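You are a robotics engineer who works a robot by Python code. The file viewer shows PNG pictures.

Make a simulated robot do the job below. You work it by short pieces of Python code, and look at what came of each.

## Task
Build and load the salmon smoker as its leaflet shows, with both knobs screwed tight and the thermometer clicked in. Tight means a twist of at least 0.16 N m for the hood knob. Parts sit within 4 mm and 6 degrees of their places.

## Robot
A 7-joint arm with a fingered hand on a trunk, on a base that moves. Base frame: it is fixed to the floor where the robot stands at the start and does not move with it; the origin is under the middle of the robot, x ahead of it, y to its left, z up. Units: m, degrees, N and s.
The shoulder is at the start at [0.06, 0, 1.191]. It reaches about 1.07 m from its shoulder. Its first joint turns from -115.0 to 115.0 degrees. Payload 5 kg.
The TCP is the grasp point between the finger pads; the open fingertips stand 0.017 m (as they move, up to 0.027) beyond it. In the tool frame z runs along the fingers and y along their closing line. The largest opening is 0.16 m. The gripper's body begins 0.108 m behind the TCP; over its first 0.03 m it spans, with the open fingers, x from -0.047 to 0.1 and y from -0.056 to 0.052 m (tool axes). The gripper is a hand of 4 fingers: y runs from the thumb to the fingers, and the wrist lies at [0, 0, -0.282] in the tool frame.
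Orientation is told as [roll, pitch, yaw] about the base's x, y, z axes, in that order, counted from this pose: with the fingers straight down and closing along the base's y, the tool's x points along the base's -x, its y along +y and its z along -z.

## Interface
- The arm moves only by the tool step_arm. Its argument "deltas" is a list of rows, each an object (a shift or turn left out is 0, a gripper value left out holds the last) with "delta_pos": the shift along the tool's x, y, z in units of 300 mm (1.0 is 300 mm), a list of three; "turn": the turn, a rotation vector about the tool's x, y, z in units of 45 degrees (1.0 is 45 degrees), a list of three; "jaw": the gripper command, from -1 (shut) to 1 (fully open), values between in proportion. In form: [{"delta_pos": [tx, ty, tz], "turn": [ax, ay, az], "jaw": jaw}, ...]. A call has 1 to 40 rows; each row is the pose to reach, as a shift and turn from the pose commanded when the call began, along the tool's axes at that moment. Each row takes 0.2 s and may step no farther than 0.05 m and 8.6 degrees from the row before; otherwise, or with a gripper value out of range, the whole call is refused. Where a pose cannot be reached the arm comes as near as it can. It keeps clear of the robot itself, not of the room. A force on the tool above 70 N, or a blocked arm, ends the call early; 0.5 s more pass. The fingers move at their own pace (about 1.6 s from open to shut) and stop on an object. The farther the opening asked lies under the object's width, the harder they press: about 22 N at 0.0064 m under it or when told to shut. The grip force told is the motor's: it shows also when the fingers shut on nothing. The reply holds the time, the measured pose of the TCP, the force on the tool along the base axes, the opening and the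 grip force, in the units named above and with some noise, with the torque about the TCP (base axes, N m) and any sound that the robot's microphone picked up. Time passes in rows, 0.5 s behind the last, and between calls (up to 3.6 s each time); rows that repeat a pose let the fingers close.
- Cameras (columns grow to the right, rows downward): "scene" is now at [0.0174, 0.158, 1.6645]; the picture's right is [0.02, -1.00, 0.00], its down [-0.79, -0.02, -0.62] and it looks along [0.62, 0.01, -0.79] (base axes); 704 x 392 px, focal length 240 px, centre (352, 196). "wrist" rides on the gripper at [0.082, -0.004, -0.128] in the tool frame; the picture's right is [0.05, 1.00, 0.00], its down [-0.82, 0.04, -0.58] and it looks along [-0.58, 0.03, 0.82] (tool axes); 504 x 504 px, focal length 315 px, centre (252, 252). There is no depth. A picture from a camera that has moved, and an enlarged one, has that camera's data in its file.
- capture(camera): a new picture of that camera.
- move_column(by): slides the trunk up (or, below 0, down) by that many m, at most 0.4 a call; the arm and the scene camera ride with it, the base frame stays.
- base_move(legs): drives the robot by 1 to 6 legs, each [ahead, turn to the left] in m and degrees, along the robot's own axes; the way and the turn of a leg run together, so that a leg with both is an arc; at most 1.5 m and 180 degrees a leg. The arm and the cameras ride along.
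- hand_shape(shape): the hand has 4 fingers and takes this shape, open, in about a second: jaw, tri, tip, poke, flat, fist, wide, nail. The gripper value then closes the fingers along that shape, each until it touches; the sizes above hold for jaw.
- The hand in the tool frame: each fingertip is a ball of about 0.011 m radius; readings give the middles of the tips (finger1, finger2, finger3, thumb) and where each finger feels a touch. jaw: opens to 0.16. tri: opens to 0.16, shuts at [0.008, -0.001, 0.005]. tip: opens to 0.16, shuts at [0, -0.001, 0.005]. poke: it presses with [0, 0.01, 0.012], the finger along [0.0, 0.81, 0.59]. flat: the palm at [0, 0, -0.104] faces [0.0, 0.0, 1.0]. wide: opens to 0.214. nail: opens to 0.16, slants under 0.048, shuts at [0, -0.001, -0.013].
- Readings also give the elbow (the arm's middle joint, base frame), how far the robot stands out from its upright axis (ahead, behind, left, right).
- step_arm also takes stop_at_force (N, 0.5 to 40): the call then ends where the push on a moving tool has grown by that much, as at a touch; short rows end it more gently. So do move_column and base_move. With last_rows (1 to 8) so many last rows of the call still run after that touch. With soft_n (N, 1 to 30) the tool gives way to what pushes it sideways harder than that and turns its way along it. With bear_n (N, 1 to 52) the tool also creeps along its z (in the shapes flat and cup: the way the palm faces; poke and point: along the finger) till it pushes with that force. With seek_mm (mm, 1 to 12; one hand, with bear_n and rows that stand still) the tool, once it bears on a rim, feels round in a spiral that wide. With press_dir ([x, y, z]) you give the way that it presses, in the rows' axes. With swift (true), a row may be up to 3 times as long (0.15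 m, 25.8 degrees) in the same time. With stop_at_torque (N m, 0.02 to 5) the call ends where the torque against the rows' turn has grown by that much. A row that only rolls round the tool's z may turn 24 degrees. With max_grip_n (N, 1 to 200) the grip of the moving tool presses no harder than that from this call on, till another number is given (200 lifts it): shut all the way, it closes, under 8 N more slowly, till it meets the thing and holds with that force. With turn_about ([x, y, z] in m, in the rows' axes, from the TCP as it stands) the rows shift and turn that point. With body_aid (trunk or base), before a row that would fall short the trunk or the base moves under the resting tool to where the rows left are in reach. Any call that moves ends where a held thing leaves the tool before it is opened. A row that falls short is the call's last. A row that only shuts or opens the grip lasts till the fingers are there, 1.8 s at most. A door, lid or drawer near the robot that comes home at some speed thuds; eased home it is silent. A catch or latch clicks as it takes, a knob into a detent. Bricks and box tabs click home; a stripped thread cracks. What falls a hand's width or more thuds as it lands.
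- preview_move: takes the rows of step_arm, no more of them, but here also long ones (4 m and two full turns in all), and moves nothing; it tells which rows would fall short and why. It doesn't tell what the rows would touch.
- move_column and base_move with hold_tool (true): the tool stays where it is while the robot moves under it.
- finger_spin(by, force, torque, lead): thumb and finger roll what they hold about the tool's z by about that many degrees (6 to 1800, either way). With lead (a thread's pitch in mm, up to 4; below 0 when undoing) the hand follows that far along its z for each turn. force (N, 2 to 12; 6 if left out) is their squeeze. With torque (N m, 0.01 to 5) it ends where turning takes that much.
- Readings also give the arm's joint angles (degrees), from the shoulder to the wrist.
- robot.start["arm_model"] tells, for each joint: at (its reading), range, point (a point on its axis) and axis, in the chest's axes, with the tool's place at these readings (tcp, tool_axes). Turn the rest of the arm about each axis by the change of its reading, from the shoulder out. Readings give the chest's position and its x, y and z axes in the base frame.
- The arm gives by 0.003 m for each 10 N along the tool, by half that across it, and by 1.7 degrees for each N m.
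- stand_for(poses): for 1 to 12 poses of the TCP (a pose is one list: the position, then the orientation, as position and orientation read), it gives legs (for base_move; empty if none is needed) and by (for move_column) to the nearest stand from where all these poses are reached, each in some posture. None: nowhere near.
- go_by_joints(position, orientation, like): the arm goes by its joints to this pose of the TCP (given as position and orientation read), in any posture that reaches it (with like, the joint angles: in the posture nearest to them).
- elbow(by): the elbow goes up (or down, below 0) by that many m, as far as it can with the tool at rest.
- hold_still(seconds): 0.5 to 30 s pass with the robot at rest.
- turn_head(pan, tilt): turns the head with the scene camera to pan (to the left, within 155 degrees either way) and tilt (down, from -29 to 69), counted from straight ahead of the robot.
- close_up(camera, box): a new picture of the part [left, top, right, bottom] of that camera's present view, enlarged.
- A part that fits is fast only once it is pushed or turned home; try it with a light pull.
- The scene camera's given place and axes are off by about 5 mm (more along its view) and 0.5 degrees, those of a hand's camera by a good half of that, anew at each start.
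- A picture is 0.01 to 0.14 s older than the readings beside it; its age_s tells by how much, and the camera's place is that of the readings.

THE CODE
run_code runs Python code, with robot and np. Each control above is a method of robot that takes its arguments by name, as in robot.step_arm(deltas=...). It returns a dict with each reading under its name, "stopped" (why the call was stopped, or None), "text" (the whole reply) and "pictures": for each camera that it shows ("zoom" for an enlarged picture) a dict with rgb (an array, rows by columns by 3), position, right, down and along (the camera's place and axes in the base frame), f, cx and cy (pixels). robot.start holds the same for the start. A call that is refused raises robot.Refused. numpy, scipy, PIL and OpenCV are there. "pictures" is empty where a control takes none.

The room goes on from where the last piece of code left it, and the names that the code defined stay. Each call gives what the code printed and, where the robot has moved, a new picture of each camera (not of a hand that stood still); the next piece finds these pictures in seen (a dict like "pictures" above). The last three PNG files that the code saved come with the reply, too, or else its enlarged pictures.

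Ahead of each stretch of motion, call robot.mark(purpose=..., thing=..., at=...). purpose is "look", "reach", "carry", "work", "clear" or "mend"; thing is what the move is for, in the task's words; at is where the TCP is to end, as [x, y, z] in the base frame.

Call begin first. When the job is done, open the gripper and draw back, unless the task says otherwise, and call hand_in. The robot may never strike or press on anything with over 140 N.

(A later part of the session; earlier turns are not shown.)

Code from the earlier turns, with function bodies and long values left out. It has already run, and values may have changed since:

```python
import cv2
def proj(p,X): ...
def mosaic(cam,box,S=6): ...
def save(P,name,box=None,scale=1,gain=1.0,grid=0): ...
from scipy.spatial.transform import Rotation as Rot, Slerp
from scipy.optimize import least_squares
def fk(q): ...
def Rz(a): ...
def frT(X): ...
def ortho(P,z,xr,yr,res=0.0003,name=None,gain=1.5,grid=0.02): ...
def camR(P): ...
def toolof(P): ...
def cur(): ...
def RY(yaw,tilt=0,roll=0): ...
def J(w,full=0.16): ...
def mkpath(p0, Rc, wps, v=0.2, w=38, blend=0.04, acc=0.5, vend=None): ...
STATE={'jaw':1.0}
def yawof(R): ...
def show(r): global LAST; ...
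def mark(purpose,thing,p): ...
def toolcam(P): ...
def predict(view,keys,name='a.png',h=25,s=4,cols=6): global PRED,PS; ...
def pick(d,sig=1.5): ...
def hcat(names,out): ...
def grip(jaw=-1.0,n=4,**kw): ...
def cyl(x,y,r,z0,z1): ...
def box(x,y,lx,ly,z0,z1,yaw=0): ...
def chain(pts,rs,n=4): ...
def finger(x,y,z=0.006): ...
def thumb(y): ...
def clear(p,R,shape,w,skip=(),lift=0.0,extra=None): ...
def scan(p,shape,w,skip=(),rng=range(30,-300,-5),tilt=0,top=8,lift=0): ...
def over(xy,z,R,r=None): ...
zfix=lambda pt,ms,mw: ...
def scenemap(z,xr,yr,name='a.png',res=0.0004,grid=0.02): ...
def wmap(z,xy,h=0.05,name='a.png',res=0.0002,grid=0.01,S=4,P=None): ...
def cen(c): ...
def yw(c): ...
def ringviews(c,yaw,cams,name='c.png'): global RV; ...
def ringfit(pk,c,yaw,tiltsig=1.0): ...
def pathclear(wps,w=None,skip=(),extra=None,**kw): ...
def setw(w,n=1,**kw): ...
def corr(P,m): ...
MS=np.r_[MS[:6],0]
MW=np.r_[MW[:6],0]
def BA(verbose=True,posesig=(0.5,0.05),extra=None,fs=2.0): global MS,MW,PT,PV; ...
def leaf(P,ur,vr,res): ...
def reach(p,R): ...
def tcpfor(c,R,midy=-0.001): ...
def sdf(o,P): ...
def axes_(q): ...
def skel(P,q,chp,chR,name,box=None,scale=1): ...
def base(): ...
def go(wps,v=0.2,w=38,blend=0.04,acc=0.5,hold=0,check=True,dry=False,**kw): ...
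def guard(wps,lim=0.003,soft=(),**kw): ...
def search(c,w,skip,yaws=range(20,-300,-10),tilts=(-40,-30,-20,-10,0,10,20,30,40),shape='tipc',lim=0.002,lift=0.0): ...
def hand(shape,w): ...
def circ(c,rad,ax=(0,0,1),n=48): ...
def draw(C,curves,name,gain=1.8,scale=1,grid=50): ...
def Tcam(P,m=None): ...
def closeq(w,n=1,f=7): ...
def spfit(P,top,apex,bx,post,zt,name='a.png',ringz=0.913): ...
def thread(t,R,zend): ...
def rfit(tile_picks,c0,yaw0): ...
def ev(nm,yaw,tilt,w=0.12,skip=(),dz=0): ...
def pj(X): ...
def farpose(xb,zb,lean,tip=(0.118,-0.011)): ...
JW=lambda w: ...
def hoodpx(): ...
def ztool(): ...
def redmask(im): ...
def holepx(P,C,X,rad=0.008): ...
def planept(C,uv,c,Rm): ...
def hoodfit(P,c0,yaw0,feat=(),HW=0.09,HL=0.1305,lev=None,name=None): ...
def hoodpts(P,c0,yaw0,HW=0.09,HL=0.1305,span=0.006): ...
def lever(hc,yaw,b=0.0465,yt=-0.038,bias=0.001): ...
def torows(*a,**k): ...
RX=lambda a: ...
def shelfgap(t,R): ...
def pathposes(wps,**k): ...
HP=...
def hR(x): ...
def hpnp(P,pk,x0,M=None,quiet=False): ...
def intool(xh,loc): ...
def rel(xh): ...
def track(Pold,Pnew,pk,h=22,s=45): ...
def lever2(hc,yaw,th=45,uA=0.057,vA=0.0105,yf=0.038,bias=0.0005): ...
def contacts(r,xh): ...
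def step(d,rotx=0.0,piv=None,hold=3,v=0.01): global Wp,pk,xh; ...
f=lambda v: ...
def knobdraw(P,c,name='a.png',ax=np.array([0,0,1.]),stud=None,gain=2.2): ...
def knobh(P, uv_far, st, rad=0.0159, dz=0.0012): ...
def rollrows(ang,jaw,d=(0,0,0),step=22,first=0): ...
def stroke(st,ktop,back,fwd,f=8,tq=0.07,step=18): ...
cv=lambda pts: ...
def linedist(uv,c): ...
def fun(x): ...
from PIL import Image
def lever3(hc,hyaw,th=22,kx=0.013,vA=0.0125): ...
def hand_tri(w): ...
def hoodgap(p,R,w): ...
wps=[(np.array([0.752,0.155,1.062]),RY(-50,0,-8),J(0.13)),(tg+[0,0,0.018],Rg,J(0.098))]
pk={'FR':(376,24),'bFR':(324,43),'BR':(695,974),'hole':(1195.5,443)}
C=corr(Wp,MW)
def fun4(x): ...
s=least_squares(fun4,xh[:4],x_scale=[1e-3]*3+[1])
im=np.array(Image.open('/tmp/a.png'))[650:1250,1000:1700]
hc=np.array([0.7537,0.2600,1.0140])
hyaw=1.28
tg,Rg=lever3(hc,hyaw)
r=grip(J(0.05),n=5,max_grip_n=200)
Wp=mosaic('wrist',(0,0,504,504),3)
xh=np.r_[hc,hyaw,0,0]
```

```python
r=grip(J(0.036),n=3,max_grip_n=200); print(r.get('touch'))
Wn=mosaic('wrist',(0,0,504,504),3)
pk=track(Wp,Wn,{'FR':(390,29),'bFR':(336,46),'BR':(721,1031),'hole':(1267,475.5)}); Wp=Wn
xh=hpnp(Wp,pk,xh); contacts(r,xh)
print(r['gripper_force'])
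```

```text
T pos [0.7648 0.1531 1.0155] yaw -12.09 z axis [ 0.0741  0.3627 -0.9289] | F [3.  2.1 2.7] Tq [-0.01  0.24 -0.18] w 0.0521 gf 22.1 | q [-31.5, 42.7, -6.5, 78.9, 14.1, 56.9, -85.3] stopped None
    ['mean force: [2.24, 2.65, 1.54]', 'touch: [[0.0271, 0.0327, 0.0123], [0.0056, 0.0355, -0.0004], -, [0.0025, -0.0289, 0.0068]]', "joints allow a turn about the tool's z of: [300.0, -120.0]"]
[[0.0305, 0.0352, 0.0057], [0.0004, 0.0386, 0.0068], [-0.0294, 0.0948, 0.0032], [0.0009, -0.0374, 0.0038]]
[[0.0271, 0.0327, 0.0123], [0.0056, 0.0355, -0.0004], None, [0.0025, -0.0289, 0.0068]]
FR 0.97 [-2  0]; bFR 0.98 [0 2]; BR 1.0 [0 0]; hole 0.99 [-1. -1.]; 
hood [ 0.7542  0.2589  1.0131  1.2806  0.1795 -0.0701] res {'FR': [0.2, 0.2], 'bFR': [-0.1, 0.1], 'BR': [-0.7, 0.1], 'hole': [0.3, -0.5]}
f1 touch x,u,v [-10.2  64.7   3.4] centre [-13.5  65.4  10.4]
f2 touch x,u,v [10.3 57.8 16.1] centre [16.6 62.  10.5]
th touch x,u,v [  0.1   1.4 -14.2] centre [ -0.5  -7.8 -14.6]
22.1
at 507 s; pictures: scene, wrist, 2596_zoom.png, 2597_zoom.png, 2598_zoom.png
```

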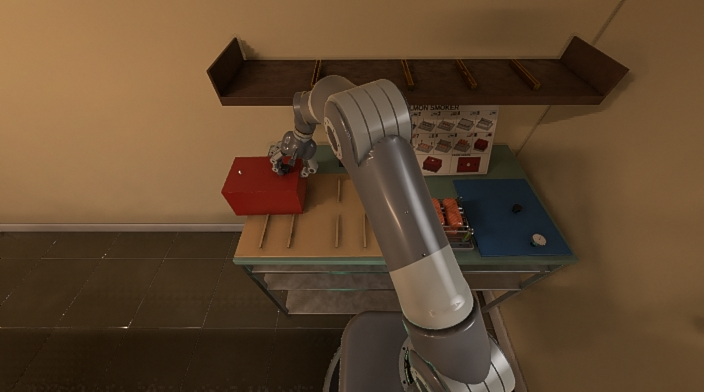

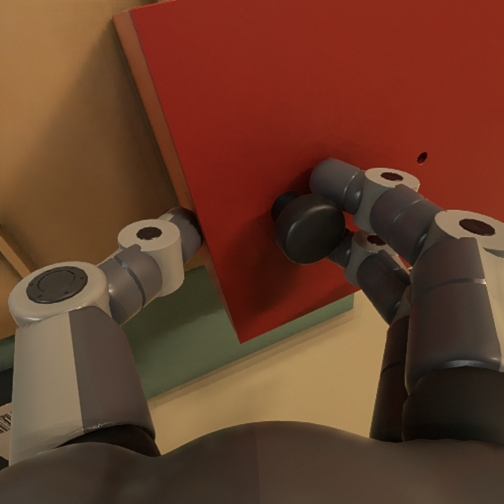

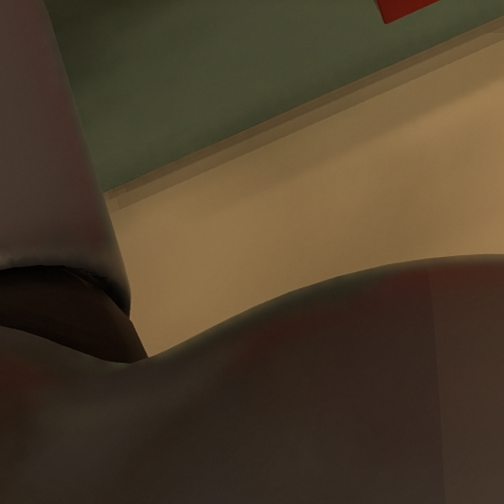

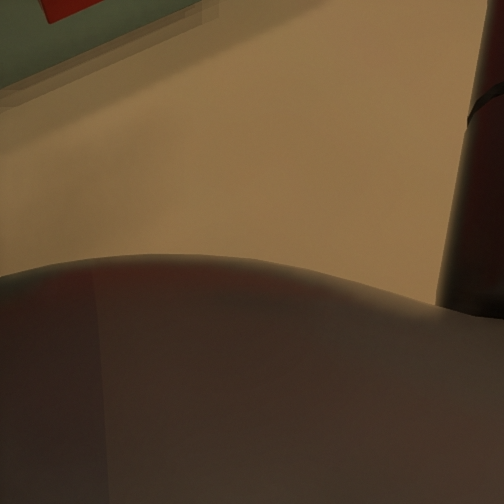

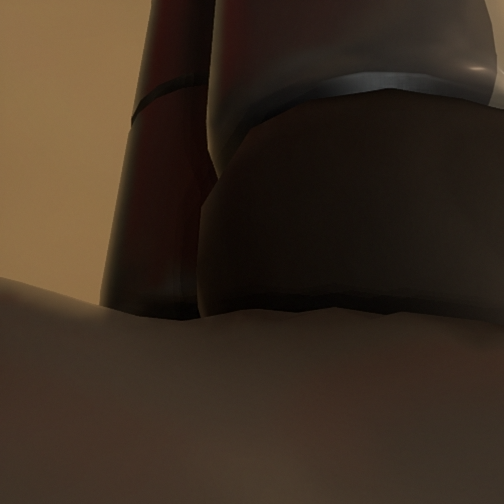

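```python
mark('carry','hood',np.array([0.615,-0.456,1.015]))
def rel_():
    p,R=cur(); return (R.T@(xh[:3]-p)*1000).round(1),np.degrees(Rot.from_matrix(R.T@hR(xh)@REL0.T).as_rotvec()).round(2)
REL0=cur()[1].T@hR(xh); print(rel_())
r=step([0,0,0.012],hold=5,v=0.012); print(rel_())
save(Wp,'/tmp/w.png',gain=1.3,scale=0.66)
```

```text
(array([32.3, 93.2, 39.8]), array([0., 0., 0.]))
T pos [0.7642 0.1543 1.0251] yaw -11.35 z axis [ 0.0789  0.3413 -0.9366] | F [ 0.7 -0.  -7.8] Tq [-0.84 -0.08 -0.04] w 0.0503 gf 21.6 | q [-32.6, 42.1, -7.4, 78.3, 12.0, 58.2, -84.3] stopped None
    ['mean force: [0.0, 0.12, -8.48]', 'touch: [[0.0242, 0.0321, 0.0005], [0.0053, 0.0337, 0.0006], -, [0.0026, -0.03, 0.0068]]', "joints allow a turn about the tool's z of: [300.0, -120.0]"]
FR 0.93 [-8 -1]; bFR 0.76 [-4 34]; BR 0.96 [-2  3]; hole 0.99 [-9. -3.]; 
hood [ 0.7527  0.2593  1.0173  1.7737 -1.9068 -2.6006]
f1 touch x,u,v [-7.6 59.6 16.3] centre [-13.2  64.1  12.1]
f2 touch x,u,v [11.1 56.7 16. ] centre [16.9 61.2 11. ]
th touch x,u,v [ -0.5   1.1 -13.5] centre [  0.6  -8.3 -13.9]
F [ 0.06  0.1  -8.48] Tq [-0.843 -0.079 -0.04 ] W if it pivots on its left edge 8.41 end heights [np.float64(0.8672), np.float64(0.8759)] [0.0005, 0.0372, 0.0071] [-0.0006, -0.0384, 0.0038] 21.6
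(array([32.4, 91.6, 42.2]), array([ 0.22, -2.07, -0.78]))
at 509 s; pictures: scene, wrist, w.png
```

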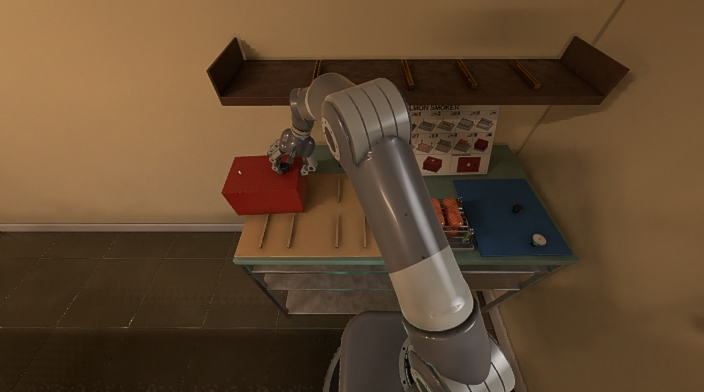

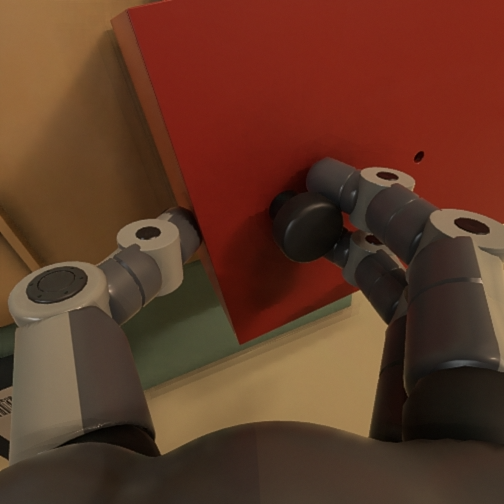

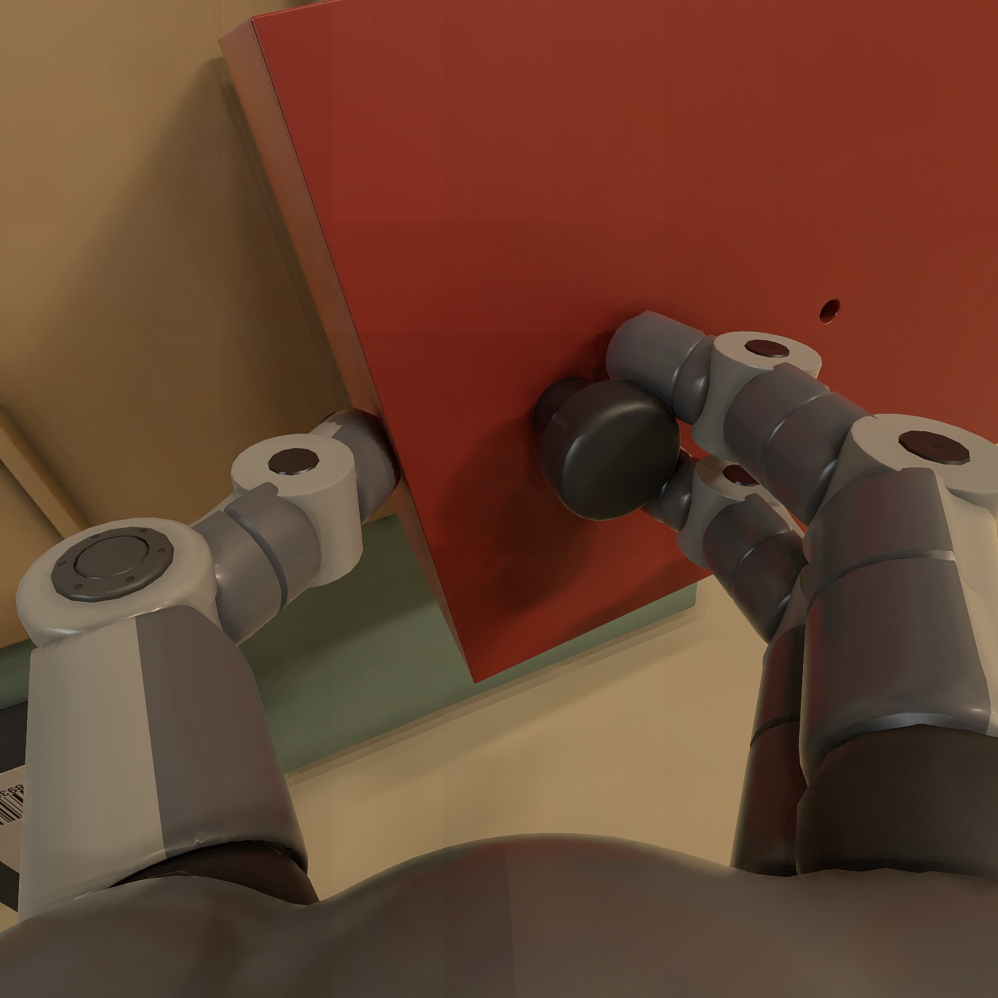

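```python
def crops(P,pk,name='/tmp/c.png',h=40,sc=5,gain=1.5):
    ims=[]
    for k,(u,v) in pk.items():
        u0,v0=int(round(u)),int(round(v)); im=cv2.copyMakeBorder(P['rgb'],h,h,h,h,cv2.BORDER_CONSTANT)[v0:v0+2*h,u0:u0+2*h]
        im=cv2.resize(np.clip(255*(im/255.)**(1/gain),0,255).astype(np.uint8),None,fx=sc,fy=sc,interpolation=cv2.INTER_CUBIC)
        c=(int((u-u0+h)*sc),int((v-v0+h)*sc)); cv2.drawMarker(im,c,(0,255,255),cv2.MARKER_CROSS,14,1); cv2.putText(im,'%s %.1f %.1f'%(k,u,v),(4,14),0,0.5,(255,255,0),1); ims.append(im)
    Image.fromarray(np.hstack(ims)).save(name)
pk['bFR']=(332,61)
xh=hpnp(Wp,pk,xh); print(rel_())
r=robot.hold_still(seconds=3); show(r); print(r['fingertips'])
Wn=mosaic('wrist',(0,0,504,504),3); pk=track(Wp,Wn,pk,h=12,s=30); Wp=Wn; xh=hpnp(Wp,pk,xh); print(rel_()); contacts(r,xh)
crops(Wp,pk)
```

```text
hood [ 0.7527  0.2592  1.0185  1.7526 -1.621  -1.3769] res {'FR': [0.1, 0.1], 'bFR': [-0.0, 0.0], 'BR': [-0.4, 0.1], 'hole': [0.2, -0.3]}
(array([32.4, 92. , 41.1]), array([ 0.22, -0.89, -0.33]))
T pos [0.7642 0.1543 1.025 ] yaw -11.34 z axis [ 0.0789  0.3414 -0.9366] | F [ 0.1  0.3 -8.4] Tq [-0.83 -0.05  0.  ] w 0.0503 gf 22.6 | q [-32.5, 42.1, -7.4, 78.3, 12.0, 58.2, -84.3] stopped None
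    ['mean force: [-0.05, -0.05, -8.31]', 'touch: [[0.0239, 0.0318, 0.0009], [0.0046, 0.0345, 0.0005], -, [0.002, -0.0294, 0.0064]]']
[[0.0305, 0.0333, 0.0058], [0.0005, 0.0372, 0.0071], [-0.0295, 0.0951, 0.0051], [-0.0006, -0.0384, 0.0038]]
FR 1.0 [0 0]; bFR 0.99 [0 0]; BR 1.0 [0 0]; hole 1.0 [0. 0.]; 
hood [ 0.7527  0.2592  1.0184  1.7562 -1.614  -1.379 ] res {'FR': [0.1, 0.1], 'bFR': [-0.0, 0.0], 'BR': [-0.4, 0.1], 'hole': [0.2, -0.3]}
(array([32.4, 92. , 41.1]), array([ 0.22, -0.89, -0.33]))
f1 touch x,u,v [-7.7 59.6 14.8] centre [-13.5  64.3  11. ]
f2 touch x,u,v [11.6 57.5 15.8] centre [16.6 61.4 10.6]
th touch x,u,v [  0.4   1.4 -13.4] centre [  0.8  -8.3 -14.4]
at 512 s; pictures: scene, wrist, c.png
```

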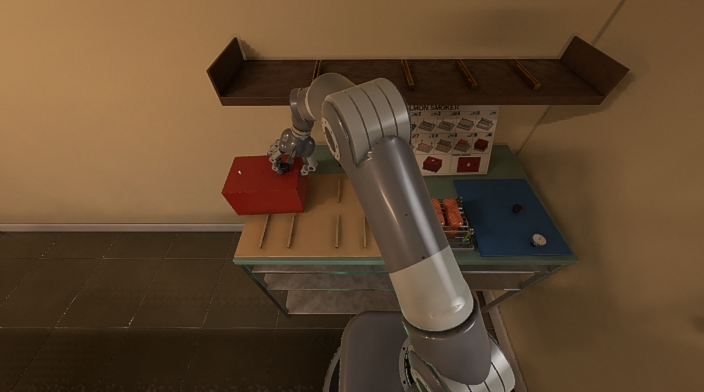

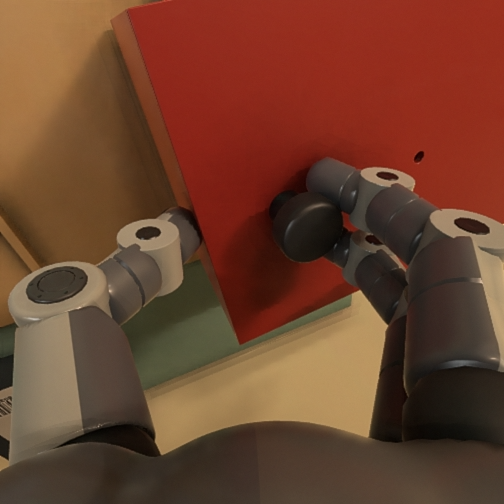

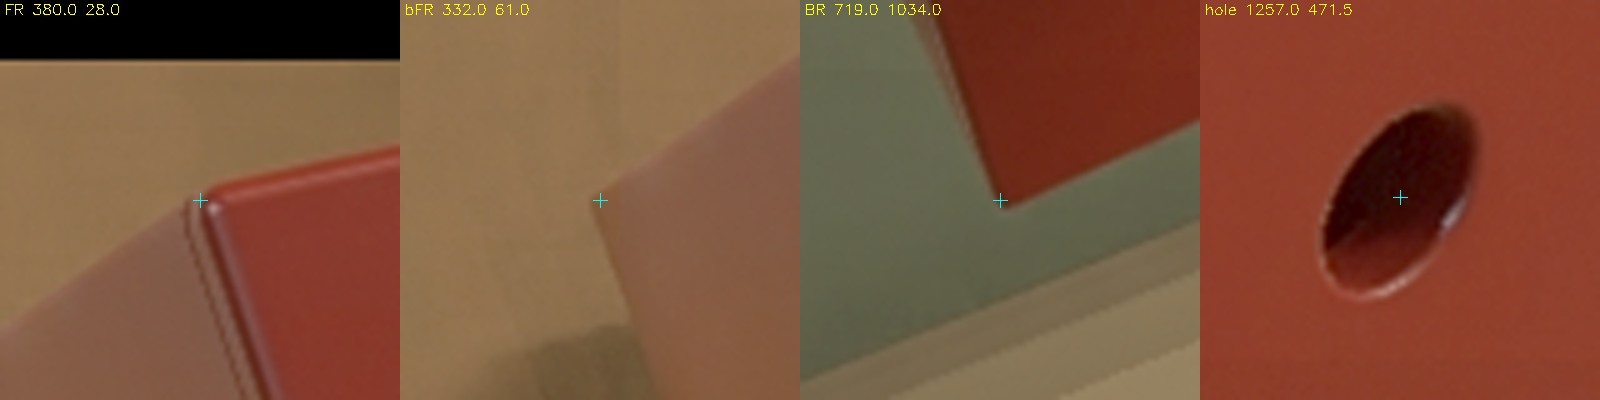

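```python
pk={'FR':(380,28),'bFR':(330,61),'BR':(719.5,1035),'hole':(1257,472)}
xh=hpnp(Wp,pk,xh)
def tool_for(c,yaw,roll=0,pitch=0,pr=None):
    p,R=pr or cur(); Rd=hR(np.r_[c,yaw,roll,pitch]); M=Rd@hR(xh).T
    return np.array(c)+M@(p-xh[:3]),M@R
pr=cur()
w1=tool_for([0.750,0.255,1.050],1.5,pr=pr); w2=tool_for([0.64,0.04,1.062],0.3,pr=pr)
w3=tool_for([0.615,-0.03,1.162],-0.16,pr=pr); w4=tool_for([0.6057,-0.3505,1.162],-0.16,pr=pr); w5=tool_for([0.6057,-0.3505,1.012],-0.16,pr=pr)
print([w[0].round(3) for w in (w1,w2,w3,w4,w5)],shelfgap(*w1))
STATE['aim']=None
go([w1,w2,w3,w4,w5],v=0.2,dry=True)
r=go([w1,w2],v=0.07,w=6,blend=0.02,acc=0.8,hold=2); print(r['fingertips'])
Wn=mosaic('wrist',(0,0,504,504),3); pk=track(Wp,Wn,pk,h=10,s=20); Wp=Wn; xh=hpnp(Wp,pk,xh); print(rel_()); contacts(r,xh)
crops(Wp,pk)
```

```text
hood [ 0.7527  0.2592  1.0184  1.7525 -1.7597 -1.3418] res {'FR': [0.2, 0.2], 'bFR': [0.1, -0.0], 'BR': [-0.6, 0.3], 'hole': [0.2, -0.6]}
[array([0.761, 0.15 , 1.053]), array([ 0.649, -0.065,  1.065]), array([ 0.623, -0.135,  1.165]), array([ 0.614, -0.456,  1.165]), array([ 0.614, -0.456,  1.015])] 0.023608289929692054
24 every row is in reach
fingertips at the last pose, as now bent (base frame): [[0.72, -0.065, 1.013], [0.748, -0.053, 1.012], [0.762, 0.006, 1.036], [0.767, -0.121, 0.985]]
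T pos [0.7626 0.1533 1.0269] yaw -11.35 z axis [ 0.0771  0.3198 -0.9443] | F [ 0.9  0.6 -6.9] Tq [-0.5   0.06 -0.12] w 0.0502 gf 22.0 | q [-33.3, 42.1, -8.0, 77.8, 10.3, 59.3, -83.2] stopped stopped in row 3: the held thing left the tool; the commanded pose is now the measured one
    ['touch: [[0.0245, 0.0324, 0.0049], [0.0049, 0.0332, -0.0001], -, [0.0019, -0.0293, 0.0075]]', "joints allow a turn about the tool's z of: [300.0, -120.0]", 'stopped in row 3: the held thing left the tool; the commanded pose is now the measured one']
[[0.0305, 0.0333, 0.0058], [0.0005, 0.0372, 0.0071], [-0.0295, 0.0951, 0.0051], [-0.0006, -0.0384, 0.0038]]
FR 0.97 [-1  0]; bFR 0.93 [ 2 -9]; BR 0.98 [-1. -4.]; hole 0.97 [3 1]; 
hood [ 0.751   0.2581  1.0188  1.7608 -2.6035 -0.6177] res {'FR': [0.3, 0.3], 'bFR': [-0.0, 0.0], 'BR': [-1.0, 0.4], 'hole': [0.4, -0.9]}
(array([32.5, 92.2, 40.3]), array([ 0.05, -0.27, -0.15]))
f1 touch x,u,v [-8.  61.9 10.8] centre [-13.6  64.4  10.4]
f2 touch x,u,v [10.9 56.3 15.6] centre [16.6 61.5 10.3]
th touch x,u,v [  0.8   1.8 -14.5] centre [  0.9  -8.3 -14.4]
at 513 s; pictures: scene, wrist, c.png
```

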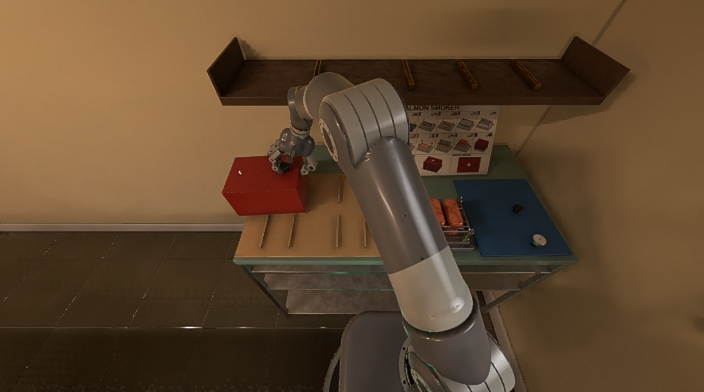

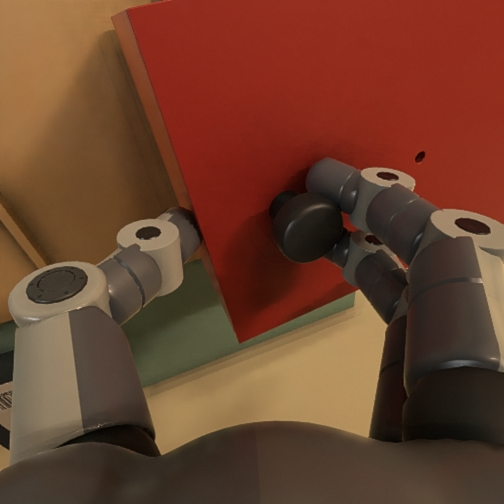

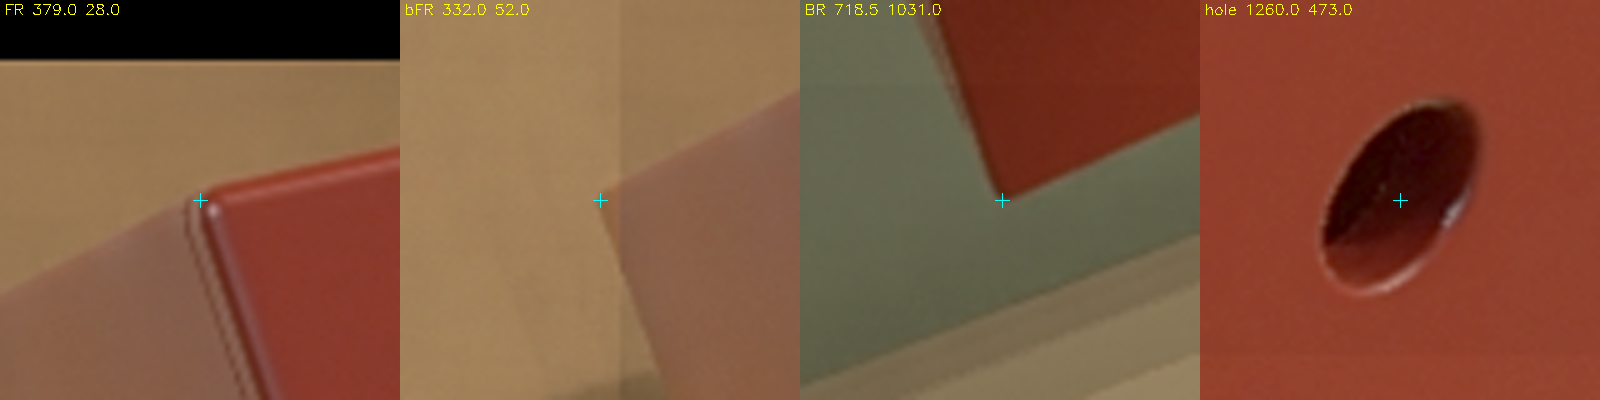

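```python
def upd(r=None,quiet=False):
    global Wp,pk,xh
    Wn=mosaic('wrist',(0,0,504,504),3); pk=track(Wp,Wn,pk,h=10,s=20); Wp=Wn; xh=hpnp(Wp,pk,xh); print(rel_())
    if r is not None and 'touch' in r: contacts(r,xh)
    crops(Wp,pk)
pr=cur()
w1=tool_for([0.750,0.255,1.052],1.5,0.6,0.7,pr=pr); w2=tool_for([0.64,0.04,1.064],0.3,0.6,0.7,pr=pr)
print(shelfgap(*w1))
STATE['aim']=None
r=go([w1,w2],v=0.07,w=6,blend=0.02,acc=0.8,hold=2); print(r['fingertips'])
upd(r)
```

```text
0.022843786007874987
T pos [0.7625 0.1539 1.0318] yaw -11.59 z axis [ 0.0732  0.3136 -0.9467] | F [-0.4  1.1 -9.1] Tq [-0.76 -0.05  0.03] w 0.05 gf 21.6 | q [-33.4, 42.0, -8.1, 77.2, 9.2, 60.6, -82.7] stopped stopped in row 4: the held thing left the tool; the commanded pose is now the measured one
    ['touch: [[0.0235, 0.0317, 0.0011], [0.0049, 0.0338, 0.0009], -, [0.0011, -0.0296, 0.0065]]', "joints allow a turn about the tool's z of: [300.0, -120.0]", 'stopped in row 4: the held thing left the tool; the commanded pose is now the measured one']
[[0.0305, 0.0333, 0.0058], [0.0005, 0.0372, 0.0071], [-0.0295, 0.0951, 0.0051], [-0.0006, -0.0384, 0.0038]]
FR 0.98 [ 4 -2]; bFR 0.96 [1 9]; BR 0.98 [0. 4.]; hole 0.98 [-3  2]; 
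hood [ 0.7518  0.2586  1.0224  1.3315 -3.3195 -0.9572] res {'FR': [0.3, 0.4], 'bFR': [0.1, -0.1], 'BR': [-1.1, 0.7], 'hole': [0.3, -1.2]}
(array([31.9, 92.1, 41. ]), array([ 0.25, -1.03, -0.13]))
f1 touch x,u,v [-7.5 59.5 14.4] centre [-13.7  64.2  10.8]
f2 touch x,u,v [11.1 57.1 15. ] centre [16.5 61.5 10.4]
th touch x,u,v [  1.3   1.1 -13.8] centre [  0.9  -8.3 -14.6]
at 514 s; pictures: scene, wrist, c.png
```

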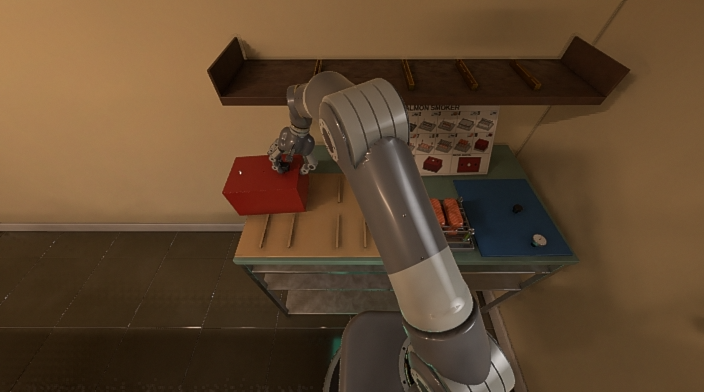

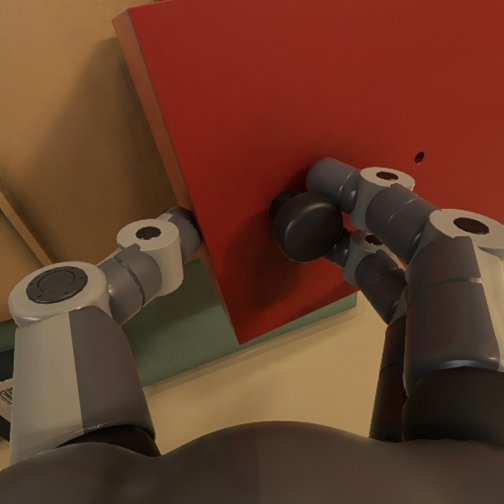

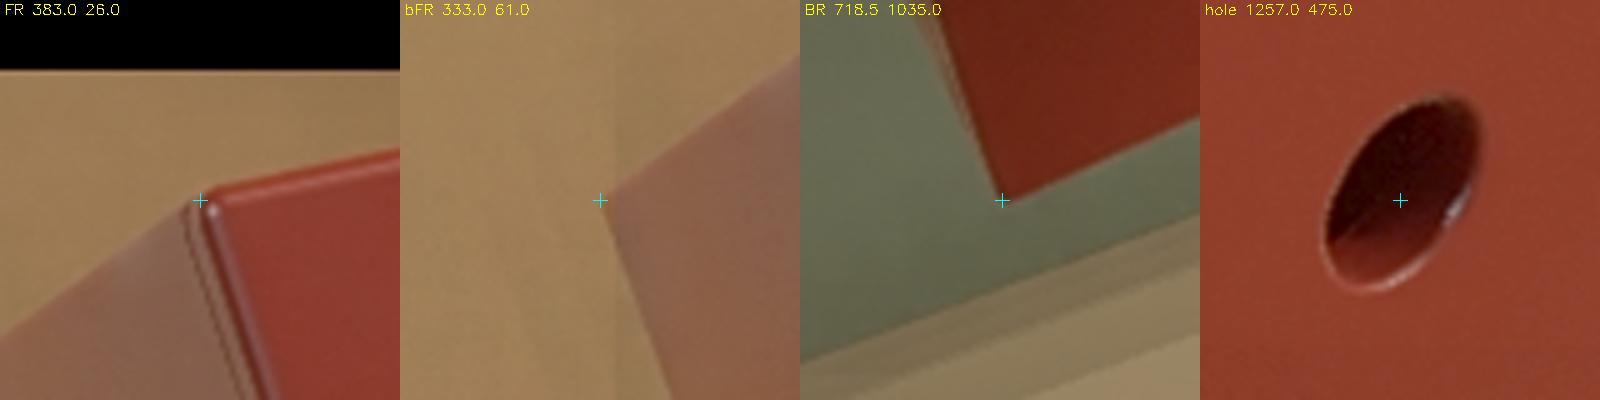

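```python
pk={'FR':(381,27),'bFR':(332,61),'BR':(719,1036),'hole':(1257,474)}
xh=hpnp(Wp,pk,xh)
pr=cur()
w1=tool_for([0.750,0.255,1.054],1.3,0.1,0.0,pr=pr); w2=tool_for([0.64,0.04,1.064],0.3,0.1,0.0,pr=pr)
STATE['aim']=None
r=go([w1,w2],v=0.07,w=7,blend=0.02,acc=0.5,hold=2); print(r['fingertips'])
upd(r)
```

```text
hood [ 0.7516  0.2586  1.0225  1.4286 -3.3409 -0.9379] res {'FR': [0.3, 0.3], 'bFR': [-0.2, 0.2], 'BR': [-1.1, 0.2], 'hole': [0.5, -0.8]}
T pos [0.7619 0.1502 1.0355] yaw -11.67 z axis [ 0.0681  0.3057 -0.9497] | F [-0.2  1.3 -8.5] Tq [-0.89 -0.06  0.05] w 0.0496 gf 22.2 | q [-33.4, 41.8, -8.0, 76.8, 8.3, 61.6, -82.4] stopped stopped in row 4: the held thing left the tool; the commanded pose is now the measured one
    ['touch: [[0.0241, 0.0324, 0.0004], [0.0046, 0.0354, 0.0006], -, [0.0021, -0.0299, 0.0068]]', "joints allow a turn about the tool's z of: [300.0, -120.0]", 'stopped in row 4: the held thing left the tool; the commanded pose is now the measured one']
[[0.0305, 0.0333, 0.0058], [0.0005, 0.0372, 0.0071], [-0.0295, 0.0951, 0.0051], [0.0003, -0.0379, 0.0042]]
FR 0.95 [ 6 -3]; bFR 0.96 [ 7 15]; BR 0.85 [-1  7]; hole 0.97 [-2  3]; 
hood [ 0.7524  0.2548  1.0249  1.0727 -3.9797 -1.9336] res {'FR': [0.1, 0.1], 'bFR': [-0.1, 0.1], 'BR': [-0.4, -0.0], 'hole': [0.3, -0.2]}
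(array([31.3, 92.1, 41.2]), array([ 0.16, -2.25, -0.2 ]))
f1 touch x,u,v [-7.8 60.  15.5] centre [-13.6  64.2  11.1]
f2 touch x,u,v [11.8 58.5 15.6] centre [16.5 61.6 10.1]
th touch x,u,v [  0.3   1.2 -14.4] centre [  0.2  -7.3 -15. ]
at 524 s; pictures: scene, wrist, c.png
```

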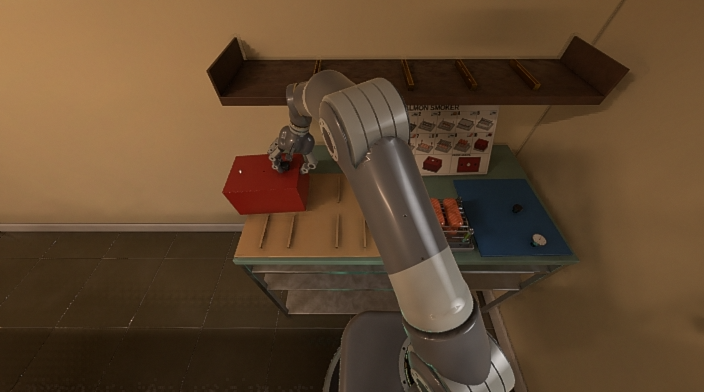

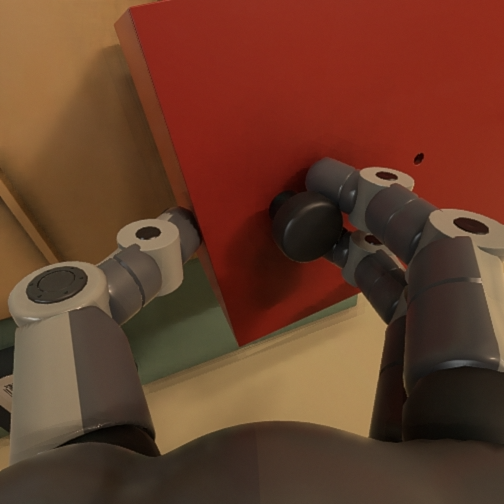

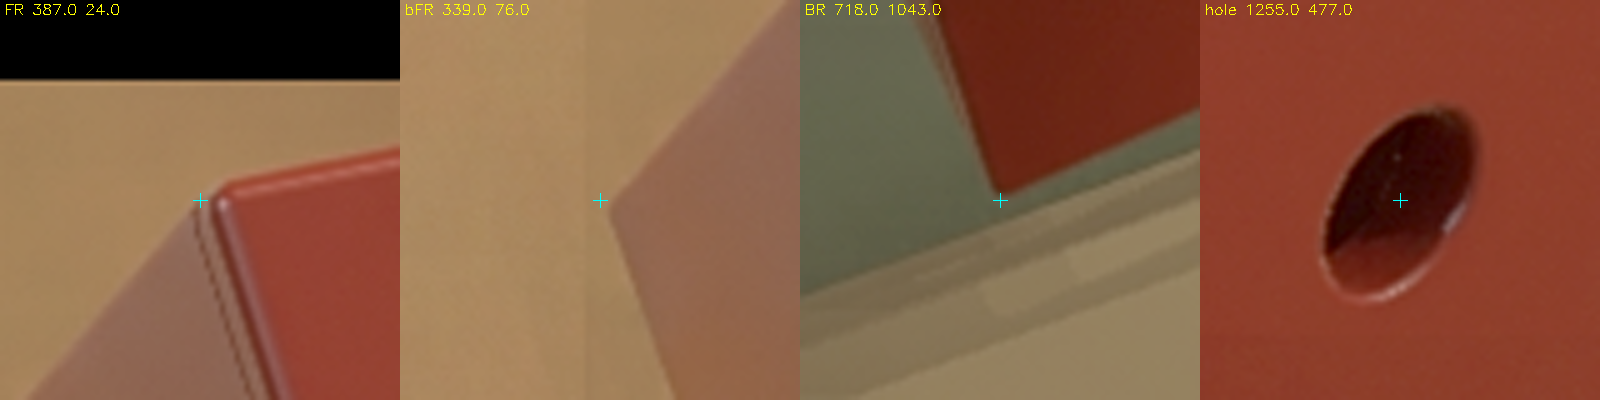

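```python
pk={'FR':(390,22),'bFR':(341,78),'BR':(718.5,1043),'hole':(1255,477.5)}
xh=hpnp(Wp,pk,xh)
pr=cur()
w1=tool_for([0.748,0.252,1.066],1.1,0.3,-0.8,pr=pr); w2=tool_for([0.64,0.04,1.070],0.3,0.3,-0.8,pr=pr)
path=mkpath(pr[0],pr[1],[w1,w2],0.085,14,0.015,0.2); print([((q[0]-pr[0])*1000).round(0).tolist() for q in path[:6]],len(path))
STATE['aim']=None
r=go([w1,w2],v=0.085,w=14,blend=0.015,acc=0.2,hold=2); print(r['fingertips'])
upd(r)
```

```text
hood [ 0.7526  0.255   1.0247  0.9636 -4.0113 -2.1433] res {'FR': [0.2, 0.2], 'bFR': [-0.0, 0.0], 'BR': [-0.6, 0.2], 'hole': [0.2, -0.5]}
[[-1.0, -1.0, 8.0], [-3.0, -3.0, 25.0], [-10.0, -15.0, 33.0], [-17.0, -30.0, 34.0], [-25.0, -44.0, 34.0], [-33.0, -59.0, 34.0]] 17
T pos [ 0.6489 -0.0668  1.0718] yaw -12.84 z axis [ 0.0493  0.3874 -0.9206] | F [-0.1 -0.5 -9.2] Tq [-0.82 -0.06  0.01] w 0.0503 gf 22.6 | q [-13.5, 16.7, -6.4, 113.0, 16.8, 58.0, -108.4] stopped None
    ['mean force: [0.03, 0.1, -8.65]', 'touch: [[0.0247, 0.0315, 0.0003], [0.0044, 0.0334, 0.0013], -, [0.0024, -0.0304, 0.0068]]', "joints allow a turn about the tool's z of: [360.0, -70.0]"]
[[0.0305, 0.0333, 0.0058], [-0.0008, 0.037, 0.0057], [-0.0295, 0.0951, 0.0051], [-0.0004, -0.0384, 0.0041]]
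FR 0.97 [-3  0]; bFR 0.94 [4 1]; BR 0.63 [-20.  -7.]; hole 0.93 [-1.  5.]; 
hood [ 0.6406  0.0375  1.0702 -0.1304  1.8858 -0.8239] res {'FR': [-1.7, -0.7], 'bFR': [3.6, -3.5], 'BR': [6.7, 3.2], 'hole': [-5.9, 1.5]}
(array([29.7, 91.3, 41.4]), array([-0.68, -2.55,  0.46]))
f1 touch x,u,v [-9.  60.3 16.9] centre [-14.1  65.1  12.6]
f2 touch x,u,v [11.3 58.2 15.8] centre [17.3 62.  12.7]
th touch x,u,v [  0.1   1.6 -12.2] centre [  1.1  -7.2 -12.6]
at 529 s; pictures: scene, wrist, c.png
```

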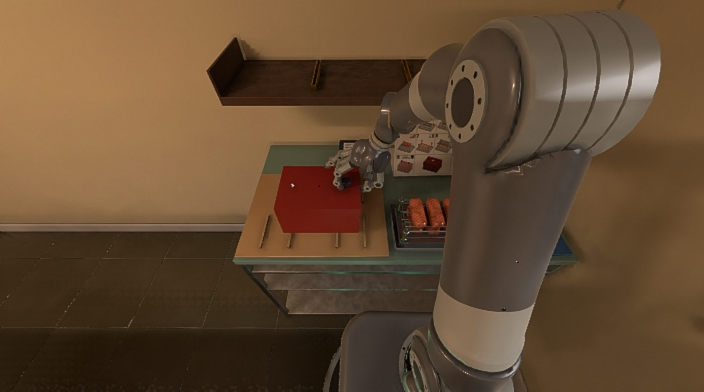

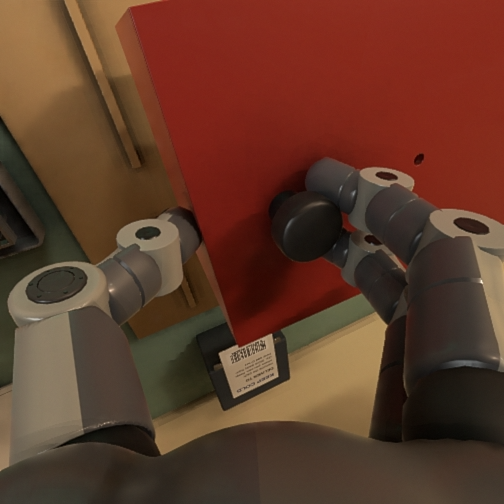

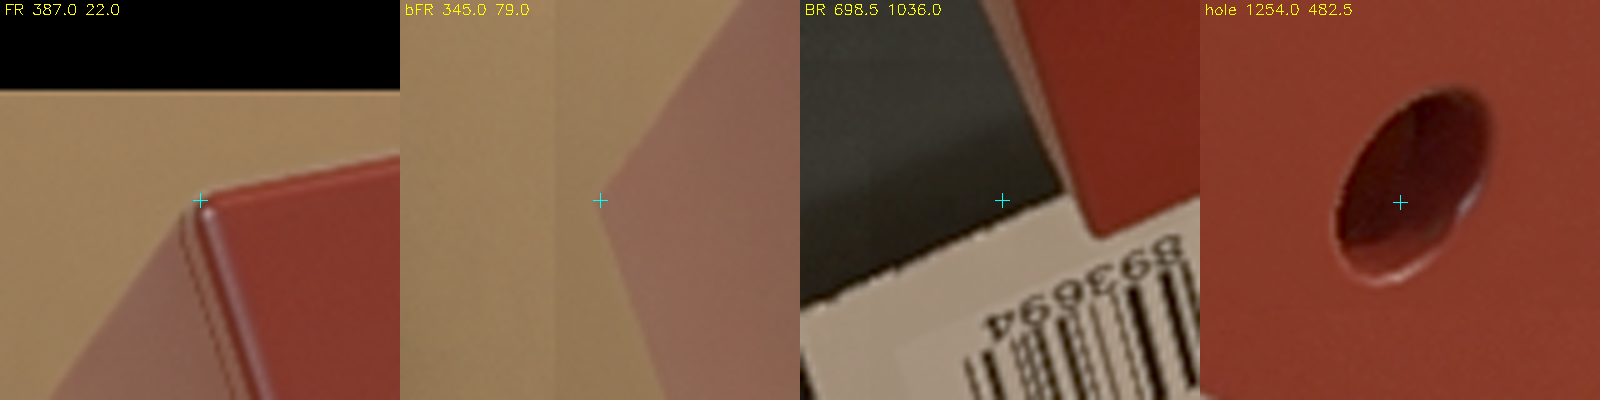

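```python
pk={'FR':(387,22),'bFR':(345,79),'BR':(718,1044),'hole':(1257,479.3)}
xh=hpnp(Wp,pk,xh); print(rel_()); contacts(r,xh)
Sp=mosaic('scene',(265,155,380,240),6)
CS=corr(Sp,MS)
spk={k:tuple(np.array(proj(CS,frT(xh[:3]+hR(xh)@np.array(HP[k]))))[:2]) for k in ('BL','FL','FR','bFL','bFR','hole')}
crops(Sp,spk,'/tmp/c2.png',h=25,sc=5)
save(Sp,'/tmp/s.png',gain=1.4,scale=1.5)
```

```text
hood [ 0.6395  0.0384  1.0713  0.4699  1.4279 -0.9742] res {'FR': [0.3, 0.3], 'bFR': [-0.2, 0.1], 'BR': [-1.1, 0.2], 'hole': [0.5, -0.8]}
(array([31.1, 92.3, 40.7]), array([-0.26, -2.55, -0.18]))
f1 touch x,u,v [-8.5 59.3 15.2] centre [-13.6  64.2  11.1]
f2 touch x,u,v [11.7 57.  14.1] centre [17.7 60.7 11. ]
th touch x,u,v [ -0.1   0.8 -14.3] centre [  0.8  -8.1 -14.8]
at 529 s; pictures: c2.png, s.png
```

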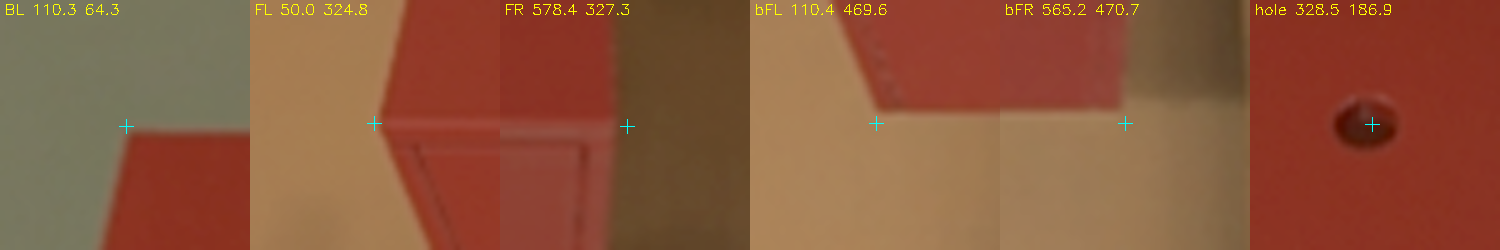

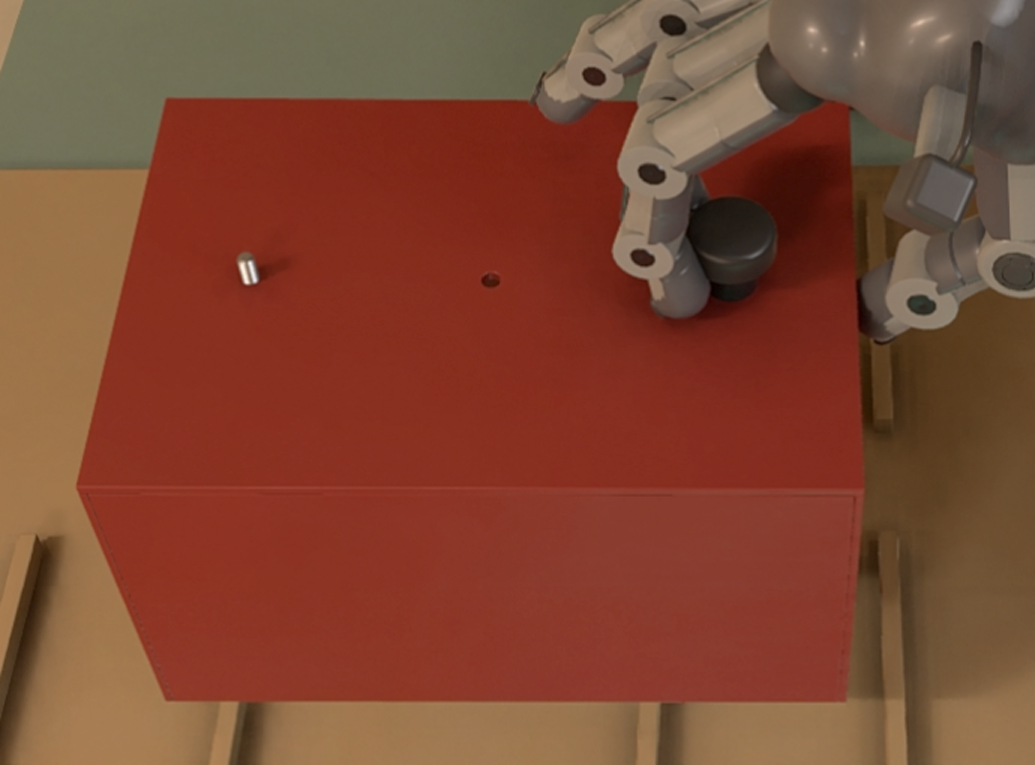

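```python
pr=cur()
w3=tool_for([0.620,-0.035,1.165],0.0,0.3,-0.3,pr=pr); w4=tool_for([0.6057,-0.3505,1.162],-0.16,0,0,pr=pr)
STATE['aim']=None
r=go([w3,w4],v=0.11,w=10,blend=0.05,acc=0.7,hold=3); print(r['fingertips'])
upd(r); save(Wp,'/tmp/w.png',gain=1.3)
```

```text
T pos [ 0.6128 -0.4563  1.16  ] yaw -13.74 z axis [ 0.0347  0.3729 -0.9272] | F [ 0.3 -0.3 -8. ] Tq [-0.89 -0.08 -0.04] w 0.0503 gf 22.2 | q [18.1, 22.4, -22.1, 91.7, -4.2, 98.7, -155.4] stopped None
    ['mean force: [-0.01, 0.07, -8.67]', 'touch: [[0.0256, 0.0309, -0.0001], [0.0035, 0.0329, 0.0019], -, [0.0023, -0.0295, 0.0066]]', "joints allow a turn about the tool's z of: [360.0, -20.0]"]
[[0.0305, 0.0333, 0.0058], [-0.0008, 0.037, 0.0057], [-0.0295, 0.0951, 0.0051], [-0.0004, -0.0384, 0.0041]]
FR 0.71 [1 0]; bFR 0.52 [-20  16]; BR 0.69 [0 1]; hole 0.93 [-1.  2.]; 
hood [ 0.6044 -0.3512  1.1564 -0.0501 -0.936  -0.3035] res {'FR': [-0.4, 1.3], 'bFR': [5.2, -5.4], 'BR': [2.6, 7.9], 'hole': [-6.0, -4.7]}
(array([30.9, 91.6, 42.3]), array([ 1.09, -3.28, -0.45]))
f1 touch x,u,v [-9.6 58.5 15.4] centre [-13.6  64.   11.2]
f2 touch x,u,v [12.5 56.3 13. ] centre [17.7 60.5 10.8]
th touch x,u,v [ -0.1   1.9 -15.4] centre [  0.5  -7.6 -16.7]
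at 535 s; pictures: scene, wrist, c.png, w.png
```

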